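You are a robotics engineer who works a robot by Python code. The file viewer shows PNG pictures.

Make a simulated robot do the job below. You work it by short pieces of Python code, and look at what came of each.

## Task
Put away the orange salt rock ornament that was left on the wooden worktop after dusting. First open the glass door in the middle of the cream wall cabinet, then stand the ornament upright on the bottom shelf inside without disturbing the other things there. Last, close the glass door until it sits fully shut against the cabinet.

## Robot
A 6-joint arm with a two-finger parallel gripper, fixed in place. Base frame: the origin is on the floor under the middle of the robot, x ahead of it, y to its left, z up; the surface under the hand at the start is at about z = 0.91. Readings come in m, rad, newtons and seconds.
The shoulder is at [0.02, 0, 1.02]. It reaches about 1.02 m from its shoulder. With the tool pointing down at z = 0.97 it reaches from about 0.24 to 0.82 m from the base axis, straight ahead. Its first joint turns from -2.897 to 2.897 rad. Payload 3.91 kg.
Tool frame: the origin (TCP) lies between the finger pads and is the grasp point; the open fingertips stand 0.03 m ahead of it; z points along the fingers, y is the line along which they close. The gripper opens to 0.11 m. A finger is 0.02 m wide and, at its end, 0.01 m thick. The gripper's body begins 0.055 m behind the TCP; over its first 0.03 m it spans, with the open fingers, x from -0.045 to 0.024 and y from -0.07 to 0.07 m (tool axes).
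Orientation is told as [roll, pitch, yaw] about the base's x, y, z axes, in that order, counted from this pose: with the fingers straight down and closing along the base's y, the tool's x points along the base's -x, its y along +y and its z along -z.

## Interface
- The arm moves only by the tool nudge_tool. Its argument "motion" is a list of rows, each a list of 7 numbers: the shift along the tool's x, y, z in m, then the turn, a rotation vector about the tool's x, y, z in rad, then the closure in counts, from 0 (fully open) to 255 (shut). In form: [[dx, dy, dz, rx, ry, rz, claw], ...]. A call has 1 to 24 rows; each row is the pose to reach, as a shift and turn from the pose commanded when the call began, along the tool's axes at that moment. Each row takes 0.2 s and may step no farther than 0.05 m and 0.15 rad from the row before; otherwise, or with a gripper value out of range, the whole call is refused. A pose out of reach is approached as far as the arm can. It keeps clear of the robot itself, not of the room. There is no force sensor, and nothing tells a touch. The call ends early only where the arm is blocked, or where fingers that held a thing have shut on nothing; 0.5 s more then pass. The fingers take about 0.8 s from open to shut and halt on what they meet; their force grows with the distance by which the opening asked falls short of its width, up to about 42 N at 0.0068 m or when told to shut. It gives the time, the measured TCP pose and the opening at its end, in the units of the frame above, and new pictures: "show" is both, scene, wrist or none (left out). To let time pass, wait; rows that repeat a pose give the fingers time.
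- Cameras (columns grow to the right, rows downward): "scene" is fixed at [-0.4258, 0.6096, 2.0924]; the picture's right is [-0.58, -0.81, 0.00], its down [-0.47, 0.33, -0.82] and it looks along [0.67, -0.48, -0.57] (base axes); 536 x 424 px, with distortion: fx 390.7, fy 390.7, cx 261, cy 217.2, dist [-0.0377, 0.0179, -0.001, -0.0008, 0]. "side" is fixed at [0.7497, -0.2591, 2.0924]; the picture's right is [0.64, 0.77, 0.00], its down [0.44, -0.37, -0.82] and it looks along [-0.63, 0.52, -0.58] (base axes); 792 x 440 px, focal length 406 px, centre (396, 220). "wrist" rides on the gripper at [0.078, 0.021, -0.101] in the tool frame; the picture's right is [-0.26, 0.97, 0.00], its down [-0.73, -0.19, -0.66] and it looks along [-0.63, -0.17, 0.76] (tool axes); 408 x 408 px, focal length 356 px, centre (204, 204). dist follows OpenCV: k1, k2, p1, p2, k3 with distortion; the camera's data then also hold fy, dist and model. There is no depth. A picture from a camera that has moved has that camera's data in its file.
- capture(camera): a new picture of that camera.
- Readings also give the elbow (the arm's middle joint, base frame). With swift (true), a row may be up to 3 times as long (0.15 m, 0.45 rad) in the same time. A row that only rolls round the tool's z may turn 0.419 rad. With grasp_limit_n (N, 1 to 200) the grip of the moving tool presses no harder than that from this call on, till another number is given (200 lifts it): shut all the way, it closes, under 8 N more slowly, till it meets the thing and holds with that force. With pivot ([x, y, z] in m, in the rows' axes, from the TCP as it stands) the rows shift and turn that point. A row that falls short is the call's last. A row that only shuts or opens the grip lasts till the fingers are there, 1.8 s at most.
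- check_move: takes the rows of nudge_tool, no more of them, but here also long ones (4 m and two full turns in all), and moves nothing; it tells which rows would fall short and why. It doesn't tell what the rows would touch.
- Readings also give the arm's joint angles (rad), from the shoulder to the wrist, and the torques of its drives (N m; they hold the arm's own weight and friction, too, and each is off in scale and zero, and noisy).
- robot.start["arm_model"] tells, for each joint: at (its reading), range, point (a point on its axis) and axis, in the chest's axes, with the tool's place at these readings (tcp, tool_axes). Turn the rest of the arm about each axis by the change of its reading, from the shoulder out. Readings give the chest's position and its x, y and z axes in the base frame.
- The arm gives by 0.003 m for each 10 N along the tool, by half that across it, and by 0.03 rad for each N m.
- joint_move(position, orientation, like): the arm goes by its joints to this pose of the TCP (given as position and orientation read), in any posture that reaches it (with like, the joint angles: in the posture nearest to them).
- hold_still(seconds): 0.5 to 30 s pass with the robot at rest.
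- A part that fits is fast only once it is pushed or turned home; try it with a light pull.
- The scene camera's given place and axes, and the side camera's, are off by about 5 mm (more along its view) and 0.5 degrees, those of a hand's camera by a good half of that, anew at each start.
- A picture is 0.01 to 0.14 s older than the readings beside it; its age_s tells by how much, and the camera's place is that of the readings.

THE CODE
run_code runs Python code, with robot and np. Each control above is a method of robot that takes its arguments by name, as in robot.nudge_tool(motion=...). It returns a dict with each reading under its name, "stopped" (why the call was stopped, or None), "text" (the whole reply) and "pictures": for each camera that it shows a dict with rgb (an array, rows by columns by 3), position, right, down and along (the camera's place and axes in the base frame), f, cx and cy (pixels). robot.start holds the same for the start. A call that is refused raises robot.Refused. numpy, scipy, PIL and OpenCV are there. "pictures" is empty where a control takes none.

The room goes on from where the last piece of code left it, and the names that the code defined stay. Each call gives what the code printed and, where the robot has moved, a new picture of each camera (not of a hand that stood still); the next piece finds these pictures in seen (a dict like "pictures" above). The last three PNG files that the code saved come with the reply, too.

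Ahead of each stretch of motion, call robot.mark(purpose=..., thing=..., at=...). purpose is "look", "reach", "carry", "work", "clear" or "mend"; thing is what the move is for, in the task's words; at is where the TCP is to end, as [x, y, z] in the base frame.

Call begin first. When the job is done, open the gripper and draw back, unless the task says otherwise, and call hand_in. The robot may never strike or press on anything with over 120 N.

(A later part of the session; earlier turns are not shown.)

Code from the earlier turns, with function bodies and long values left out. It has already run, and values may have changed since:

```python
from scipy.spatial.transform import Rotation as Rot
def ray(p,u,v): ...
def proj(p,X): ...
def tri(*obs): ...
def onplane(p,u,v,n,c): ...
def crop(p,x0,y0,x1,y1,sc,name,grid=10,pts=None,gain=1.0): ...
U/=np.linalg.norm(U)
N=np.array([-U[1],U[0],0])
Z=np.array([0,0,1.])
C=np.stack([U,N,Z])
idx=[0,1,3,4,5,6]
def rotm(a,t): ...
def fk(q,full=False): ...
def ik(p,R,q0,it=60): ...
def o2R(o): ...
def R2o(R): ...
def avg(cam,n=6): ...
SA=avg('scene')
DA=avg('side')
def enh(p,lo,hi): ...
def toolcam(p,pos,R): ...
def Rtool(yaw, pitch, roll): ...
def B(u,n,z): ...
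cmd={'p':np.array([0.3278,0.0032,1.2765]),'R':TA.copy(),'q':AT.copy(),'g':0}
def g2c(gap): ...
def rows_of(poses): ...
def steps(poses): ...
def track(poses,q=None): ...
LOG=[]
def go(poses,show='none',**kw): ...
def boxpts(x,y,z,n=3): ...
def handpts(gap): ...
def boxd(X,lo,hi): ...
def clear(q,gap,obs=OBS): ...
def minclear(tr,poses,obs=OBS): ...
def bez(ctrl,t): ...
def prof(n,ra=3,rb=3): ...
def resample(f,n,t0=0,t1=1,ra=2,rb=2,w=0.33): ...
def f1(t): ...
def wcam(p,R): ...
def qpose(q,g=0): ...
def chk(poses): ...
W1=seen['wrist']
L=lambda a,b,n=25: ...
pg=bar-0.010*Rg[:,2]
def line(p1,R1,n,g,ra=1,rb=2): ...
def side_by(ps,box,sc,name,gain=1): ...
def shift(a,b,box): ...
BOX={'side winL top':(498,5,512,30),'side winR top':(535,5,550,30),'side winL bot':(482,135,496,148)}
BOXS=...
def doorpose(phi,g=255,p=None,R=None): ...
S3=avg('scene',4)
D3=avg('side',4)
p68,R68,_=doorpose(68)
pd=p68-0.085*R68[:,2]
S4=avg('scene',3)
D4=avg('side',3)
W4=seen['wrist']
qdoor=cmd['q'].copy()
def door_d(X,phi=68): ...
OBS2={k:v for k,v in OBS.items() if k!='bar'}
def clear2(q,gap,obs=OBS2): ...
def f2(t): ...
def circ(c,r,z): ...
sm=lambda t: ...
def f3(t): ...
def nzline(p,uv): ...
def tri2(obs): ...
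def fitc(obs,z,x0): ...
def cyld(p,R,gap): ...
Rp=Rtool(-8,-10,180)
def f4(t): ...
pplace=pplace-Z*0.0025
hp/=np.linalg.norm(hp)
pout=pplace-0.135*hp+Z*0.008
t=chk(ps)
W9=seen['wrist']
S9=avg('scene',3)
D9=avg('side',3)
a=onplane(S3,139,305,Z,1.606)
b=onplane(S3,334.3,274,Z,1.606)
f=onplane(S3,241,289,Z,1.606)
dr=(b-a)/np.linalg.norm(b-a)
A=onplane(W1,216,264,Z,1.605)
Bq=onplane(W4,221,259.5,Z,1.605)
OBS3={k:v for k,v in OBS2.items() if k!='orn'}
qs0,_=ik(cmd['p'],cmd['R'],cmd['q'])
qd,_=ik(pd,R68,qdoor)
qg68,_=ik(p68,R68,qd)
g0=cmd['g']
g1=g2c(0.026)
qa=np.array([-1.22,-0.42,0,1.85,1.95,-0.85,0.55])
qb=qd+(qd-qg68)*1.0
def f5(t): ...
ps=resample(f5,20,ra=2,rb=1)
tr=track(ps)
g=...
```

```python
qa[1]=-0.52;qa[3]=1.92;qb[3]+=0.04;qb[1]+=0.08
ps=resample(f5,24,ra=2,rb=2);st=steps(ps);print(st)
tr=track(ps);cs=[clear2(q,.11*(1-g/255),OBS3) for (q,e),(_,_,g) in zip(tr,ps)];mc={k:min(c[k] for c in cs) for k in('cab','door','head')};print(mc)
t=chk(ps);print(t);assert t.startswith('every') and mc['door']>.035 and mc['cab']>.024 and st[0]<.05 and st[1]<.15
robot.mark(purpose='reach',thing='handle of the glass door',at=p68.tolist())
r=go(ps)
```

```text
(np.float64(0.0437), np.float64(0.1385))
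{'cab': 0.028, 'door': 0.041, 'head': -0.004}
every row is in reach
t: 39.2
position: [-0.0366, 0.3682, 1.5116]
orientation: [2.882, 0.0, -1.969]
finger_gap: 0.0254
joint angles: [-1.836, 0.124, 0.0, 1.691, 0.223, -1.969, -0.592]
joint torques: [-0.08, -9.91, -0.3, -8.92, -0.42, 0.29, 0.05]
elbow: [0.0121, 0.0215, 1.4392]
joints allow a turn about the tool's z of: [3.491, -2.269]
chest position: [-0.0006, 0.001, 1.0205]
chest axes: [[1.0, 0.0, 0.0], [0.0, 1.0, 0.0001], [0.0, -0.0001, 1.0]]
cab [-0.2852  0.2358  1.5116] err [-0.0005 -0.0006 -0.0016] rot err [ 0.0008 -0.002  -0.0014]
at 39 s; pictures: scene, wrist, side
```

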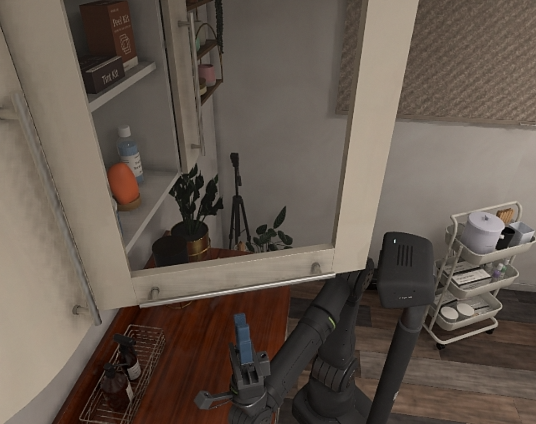

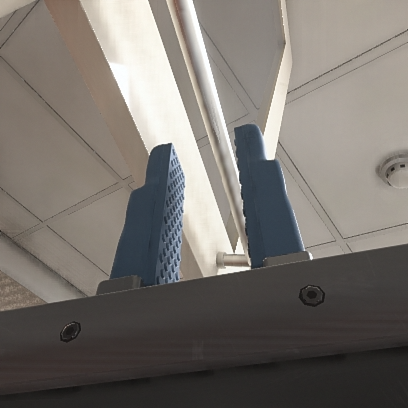

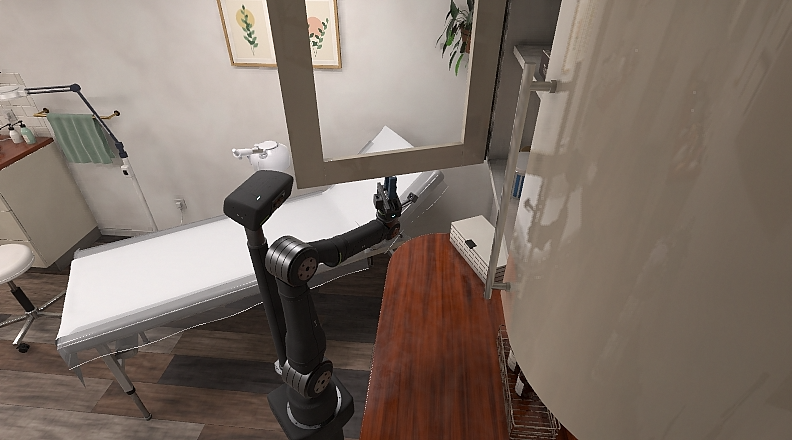

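```python
robot.mark(purpose='reach',thing='handle of the glass door',at=p68.tolist())
r=go(line(p68,R68,6,g1,1,3)+[(p68,R68,255)],grasp_limit_n=14)
assert 0.009<r['finger_gap']<0.015 and r['stopped'] is None
h2=B(-0.318,0.4845,0)
def closepose(a):
    M=rotm(Z,np.radians(a));return h2+M@(p68-h2),M@R68,255
from scipy.optimize import brentq
aend=brentq(lambda a:(closepose(a)[0]-pg)@N-0.0025,60,75);print(aend,C@closepose(aend)[0],C@pg)
ps=[closepose(aend*t) for t in prof(23,3,8)];print(steps(ps))
t=chk(ps);print(t);assert t.startswith('every')
robot.mark(purpose='work',thing='glass door',at=ps[-1][0].tolist())
r=go(ps)
S10=avg('scene',4);D10=avg('side',4)
for k,b in BOX.items():print(k,shift(DA,D10,b))
for k,b in BOXS.items():print(k,shift(SA,S10,b))
```

```text
t: 42.3
position: [-0.017, 0.3597, 1.5948]
orientation: [2.881, -0.002, -1.976]
finger_gap: 0.0123
joint angles: [-1.791, 0.049, 0.0, 1.559, 0.215, -1.754, -0.6]
joint torques: [-0.59, -9.03, -0.17, -9.87, -0.42, 0.34, 0.23]
elbow: [0.0223, -0.008, 1.4418]
joints allow a turn about the tool's z of: [3.491, -2.269]
chest position: [-0.0006, 0.001, 1.0205]
chest axes: [[1.0, 0.0, 0.0], [0.0, 1.0, 0.0], [0.0, 0.0, 1.0]]
cab [-0.2653  0.2435  1.5948] err [-0.001  -0.001  -0.0005] rot err [-0.0014 -0.0019 -0.0084]
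68.81628408350328 [-0.0749  0.4479  1.5953] [-0.07    0.4454  1.5953]
(np.float64(0.0169), np.float64(0.0686))
every row is in reach
t: 47.2
position: [0.2602, 0.37, 1.5948]
orientation: [2.879, -0.004, -0.773]
finger_gap: 0.0124
joint angles: [-1.019, 0.051, 0.0, 1.557, 0.056, -1.351, 1.344]
joint torques: [1.49, -7.54, -0.43, -10.26, 1.06, 0.17, 0.38]
elbow: [0.0132, -0.008, 1.4403]
joints allow a turn about the tool's z of: [1.571, -4.363]
chest position: [-0.0009, 0.001, 1.0205]
chest axes: [[1.0, 0.0, 0.0003], [0.0, 1.0, 0.0], [-0.0003, 0.0, 1.0]]
cab [-0.0756  0.446   1.5948] err [-0.0007 -0.0019 -0.0005] rot err [-0.0007 -0.004  -0.0064]
side winL top [ 0.999 -0.   ]
side winR top [ 1. -0.]
side winL bot [ 1. -0.]
scene winL top [ 1. -0.]
scene winR top [ 1. -0.]
scene winR bot [ 1. -0.]
scene winL bot [ 0.998 -0.   ]
at 47 s; pictures: scene, wrist, side
```

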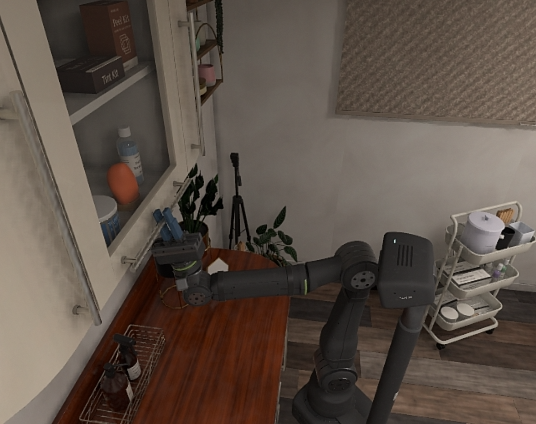

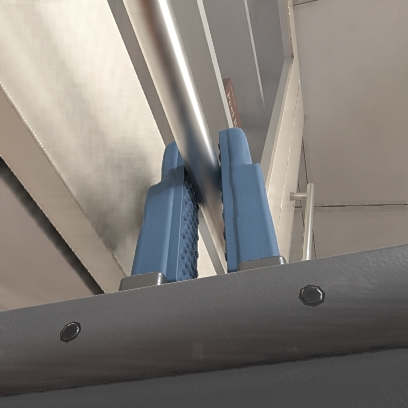

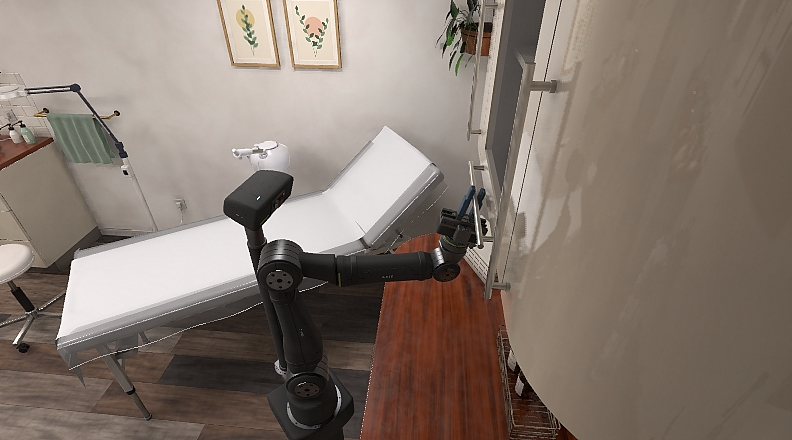

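```python
Rc=cmd['R'].copy();pc=cmd['p'].copy();g=g2c(0.024)
p1=pc-0.085*Rc[:,2]-0.002*N;pend=B(-0.075,0.35,1.44)
Rend=Rc@rotm(np.array([1.,0,0]),np.radians(12));print(C@Rend[:,2])
ps=[(pc,Rc,g)]+[(pc+(p1-pc)*t,Rc,g) for t in (0.1,0.32,0.65,1.0)]
for t in prof(5,0,2):
    ps.append((bez([p1,p1-0.05*Rc[:,2],pend],t),Rc@rotm(np.array([1.,0,0]),np.radians(12*t)),g*(1-t)))
ps[-1]=(ps[-1][0],ps[-1][1],0)
print(steps(ps));tr=track(ps);print([clear(q,.11*(1-gg/255))['cab'] for (q,e),(_,_,gg) in zip(tr,ps)])
t=chk(ps);print(t);assert t.startswith('every')
robot.mark(purpose='clear',thing='glass door',at=pend.tolist())
r=go(ps)
S11=avg('scene',5);D11=avg('side',5)
for k,b in BOX.items():print(k,shift(DA,D11,b))
for k,b in BOXS.items():print(k,shift(SA,S11,b))
print('bottle',shift(SA,S11,(114,120,142,160)),'tub',shift(SA,S11,(100,208,116,240)))
side_by([SA,S11],(30,0,260,424),3,'b.png',1.5)
```

```text
[-0.0065  0.4539  0.891 ]
(np.float64(0.0299), np.float64(0.0524))
[0.009, 0.011, 0.017, 0.025, 0.044, 0.065, 0.09, 0.116, 0.135, 0.144]
every row is in reach
t: 50.1
position: [0.1927, 0.3019, 1.4394]
orientation: [2.671, 0.0, -0.765]
finger_gap: 0.1099
joint angles: [-1.134, -0.18, 0.0, 2.115, 0.147, -1.489, 1.264]
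joint torques: [0.03, -1.94, -0.28, -9.69, -0.29, -0.58, 0.09]
elbow: [-0.0234, -0.0954, 1.432]
joints allow a turn about the tool's z of: [1.745, -4.189]
chest position: [-0.0006, 0.0009, 1.0205]
chest axes: [[1.0, 0.0, 0.0], [0.0, 1.0, 0.0001], [0.0, -0.0001, 1.0]]
cab [-0.0756  0.3501  1.4394] err [-0.0006  0.0001 -0.0006] rot err [0.0006 0.     0.0016]
side winL top [ 0.999 -0.   ]
side winR top [ 1. -0.]
side winL bot [ 1. -0.]
scene winL top [ 1. -0.]
scene winR top [ 1. -0.]
scene winR bot [ 1. -0.]
scene winL bot [ 0.998 -0.   ]
bottle [0.995 0.1  ] tub [ 1. -0.]
at 50 s; pictures: scene, wrist, side, b.png
```

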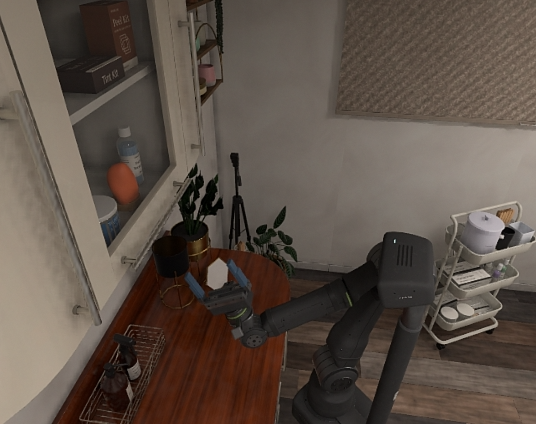

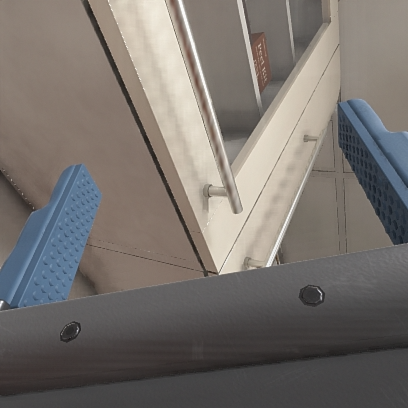

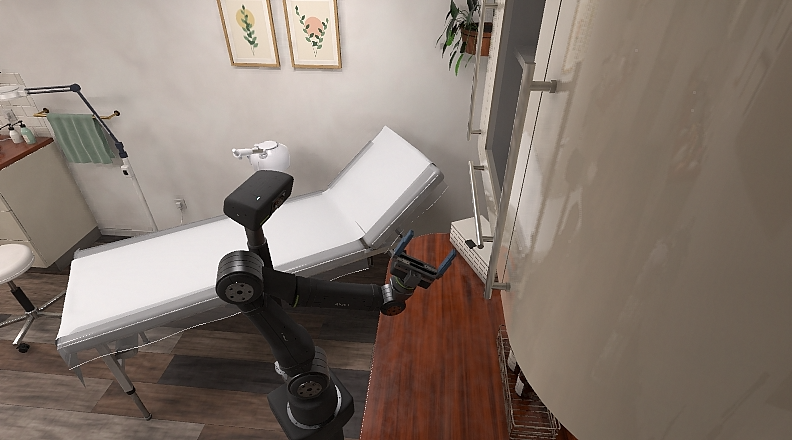

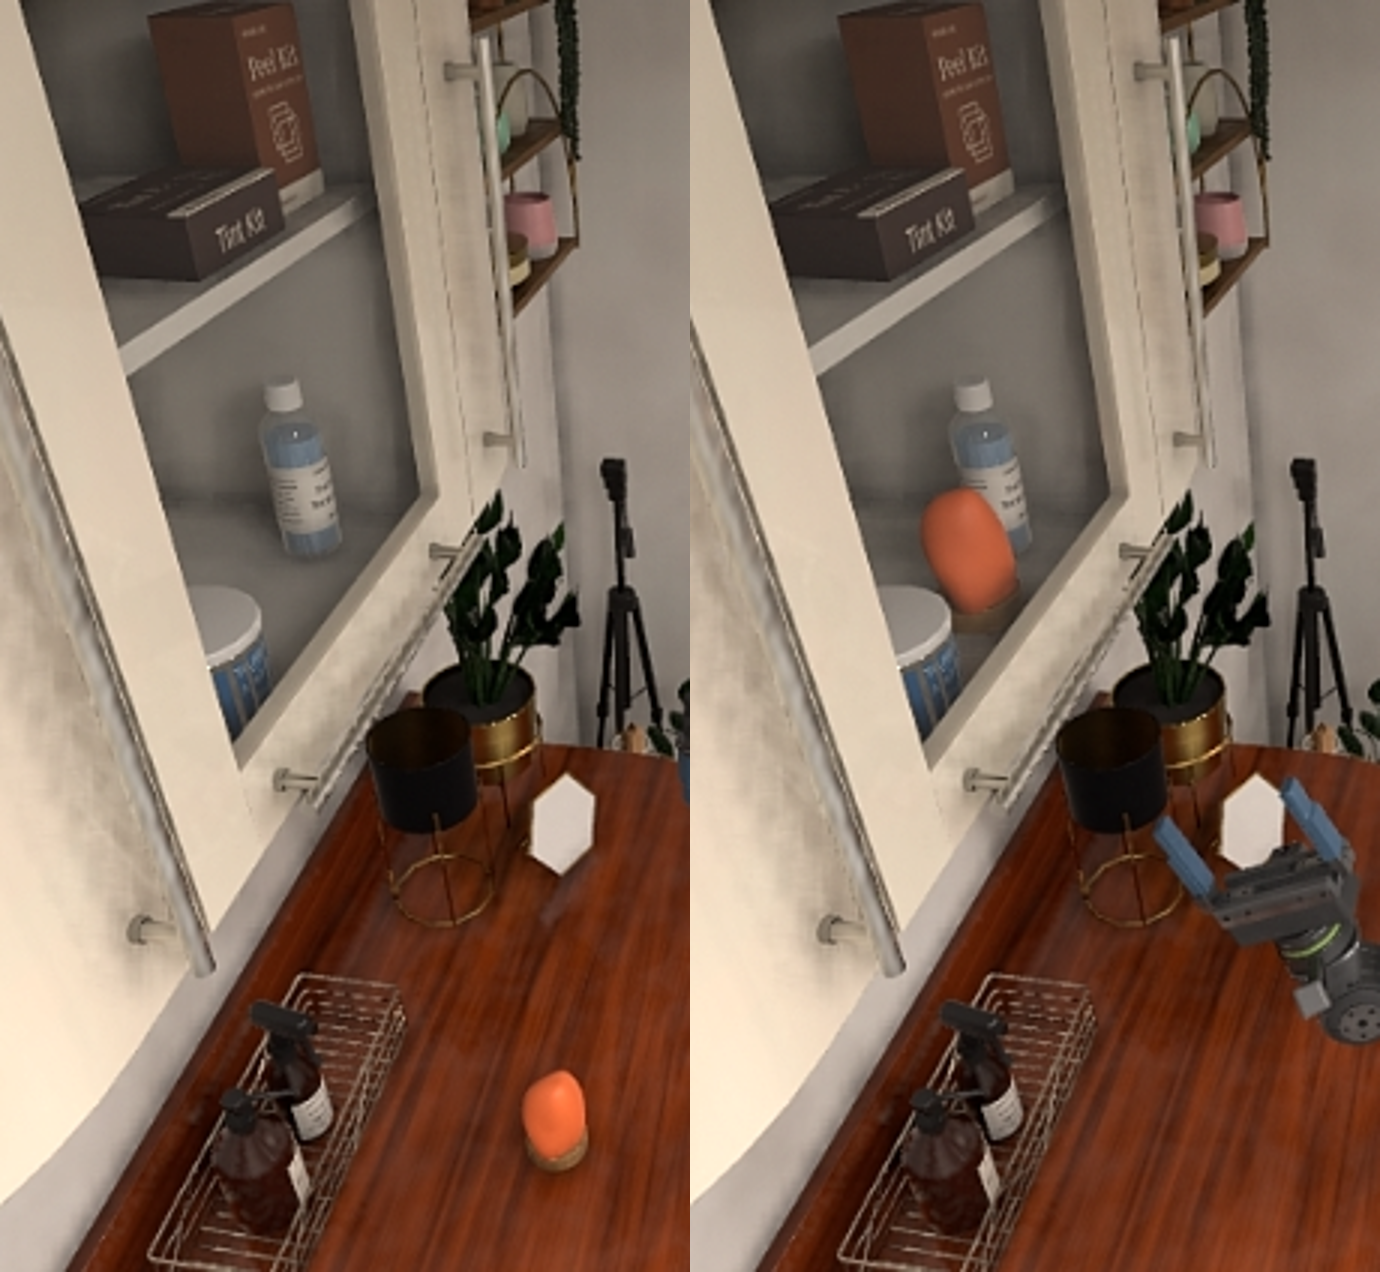

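Request:
hand_in()

```text
Handed in.
```

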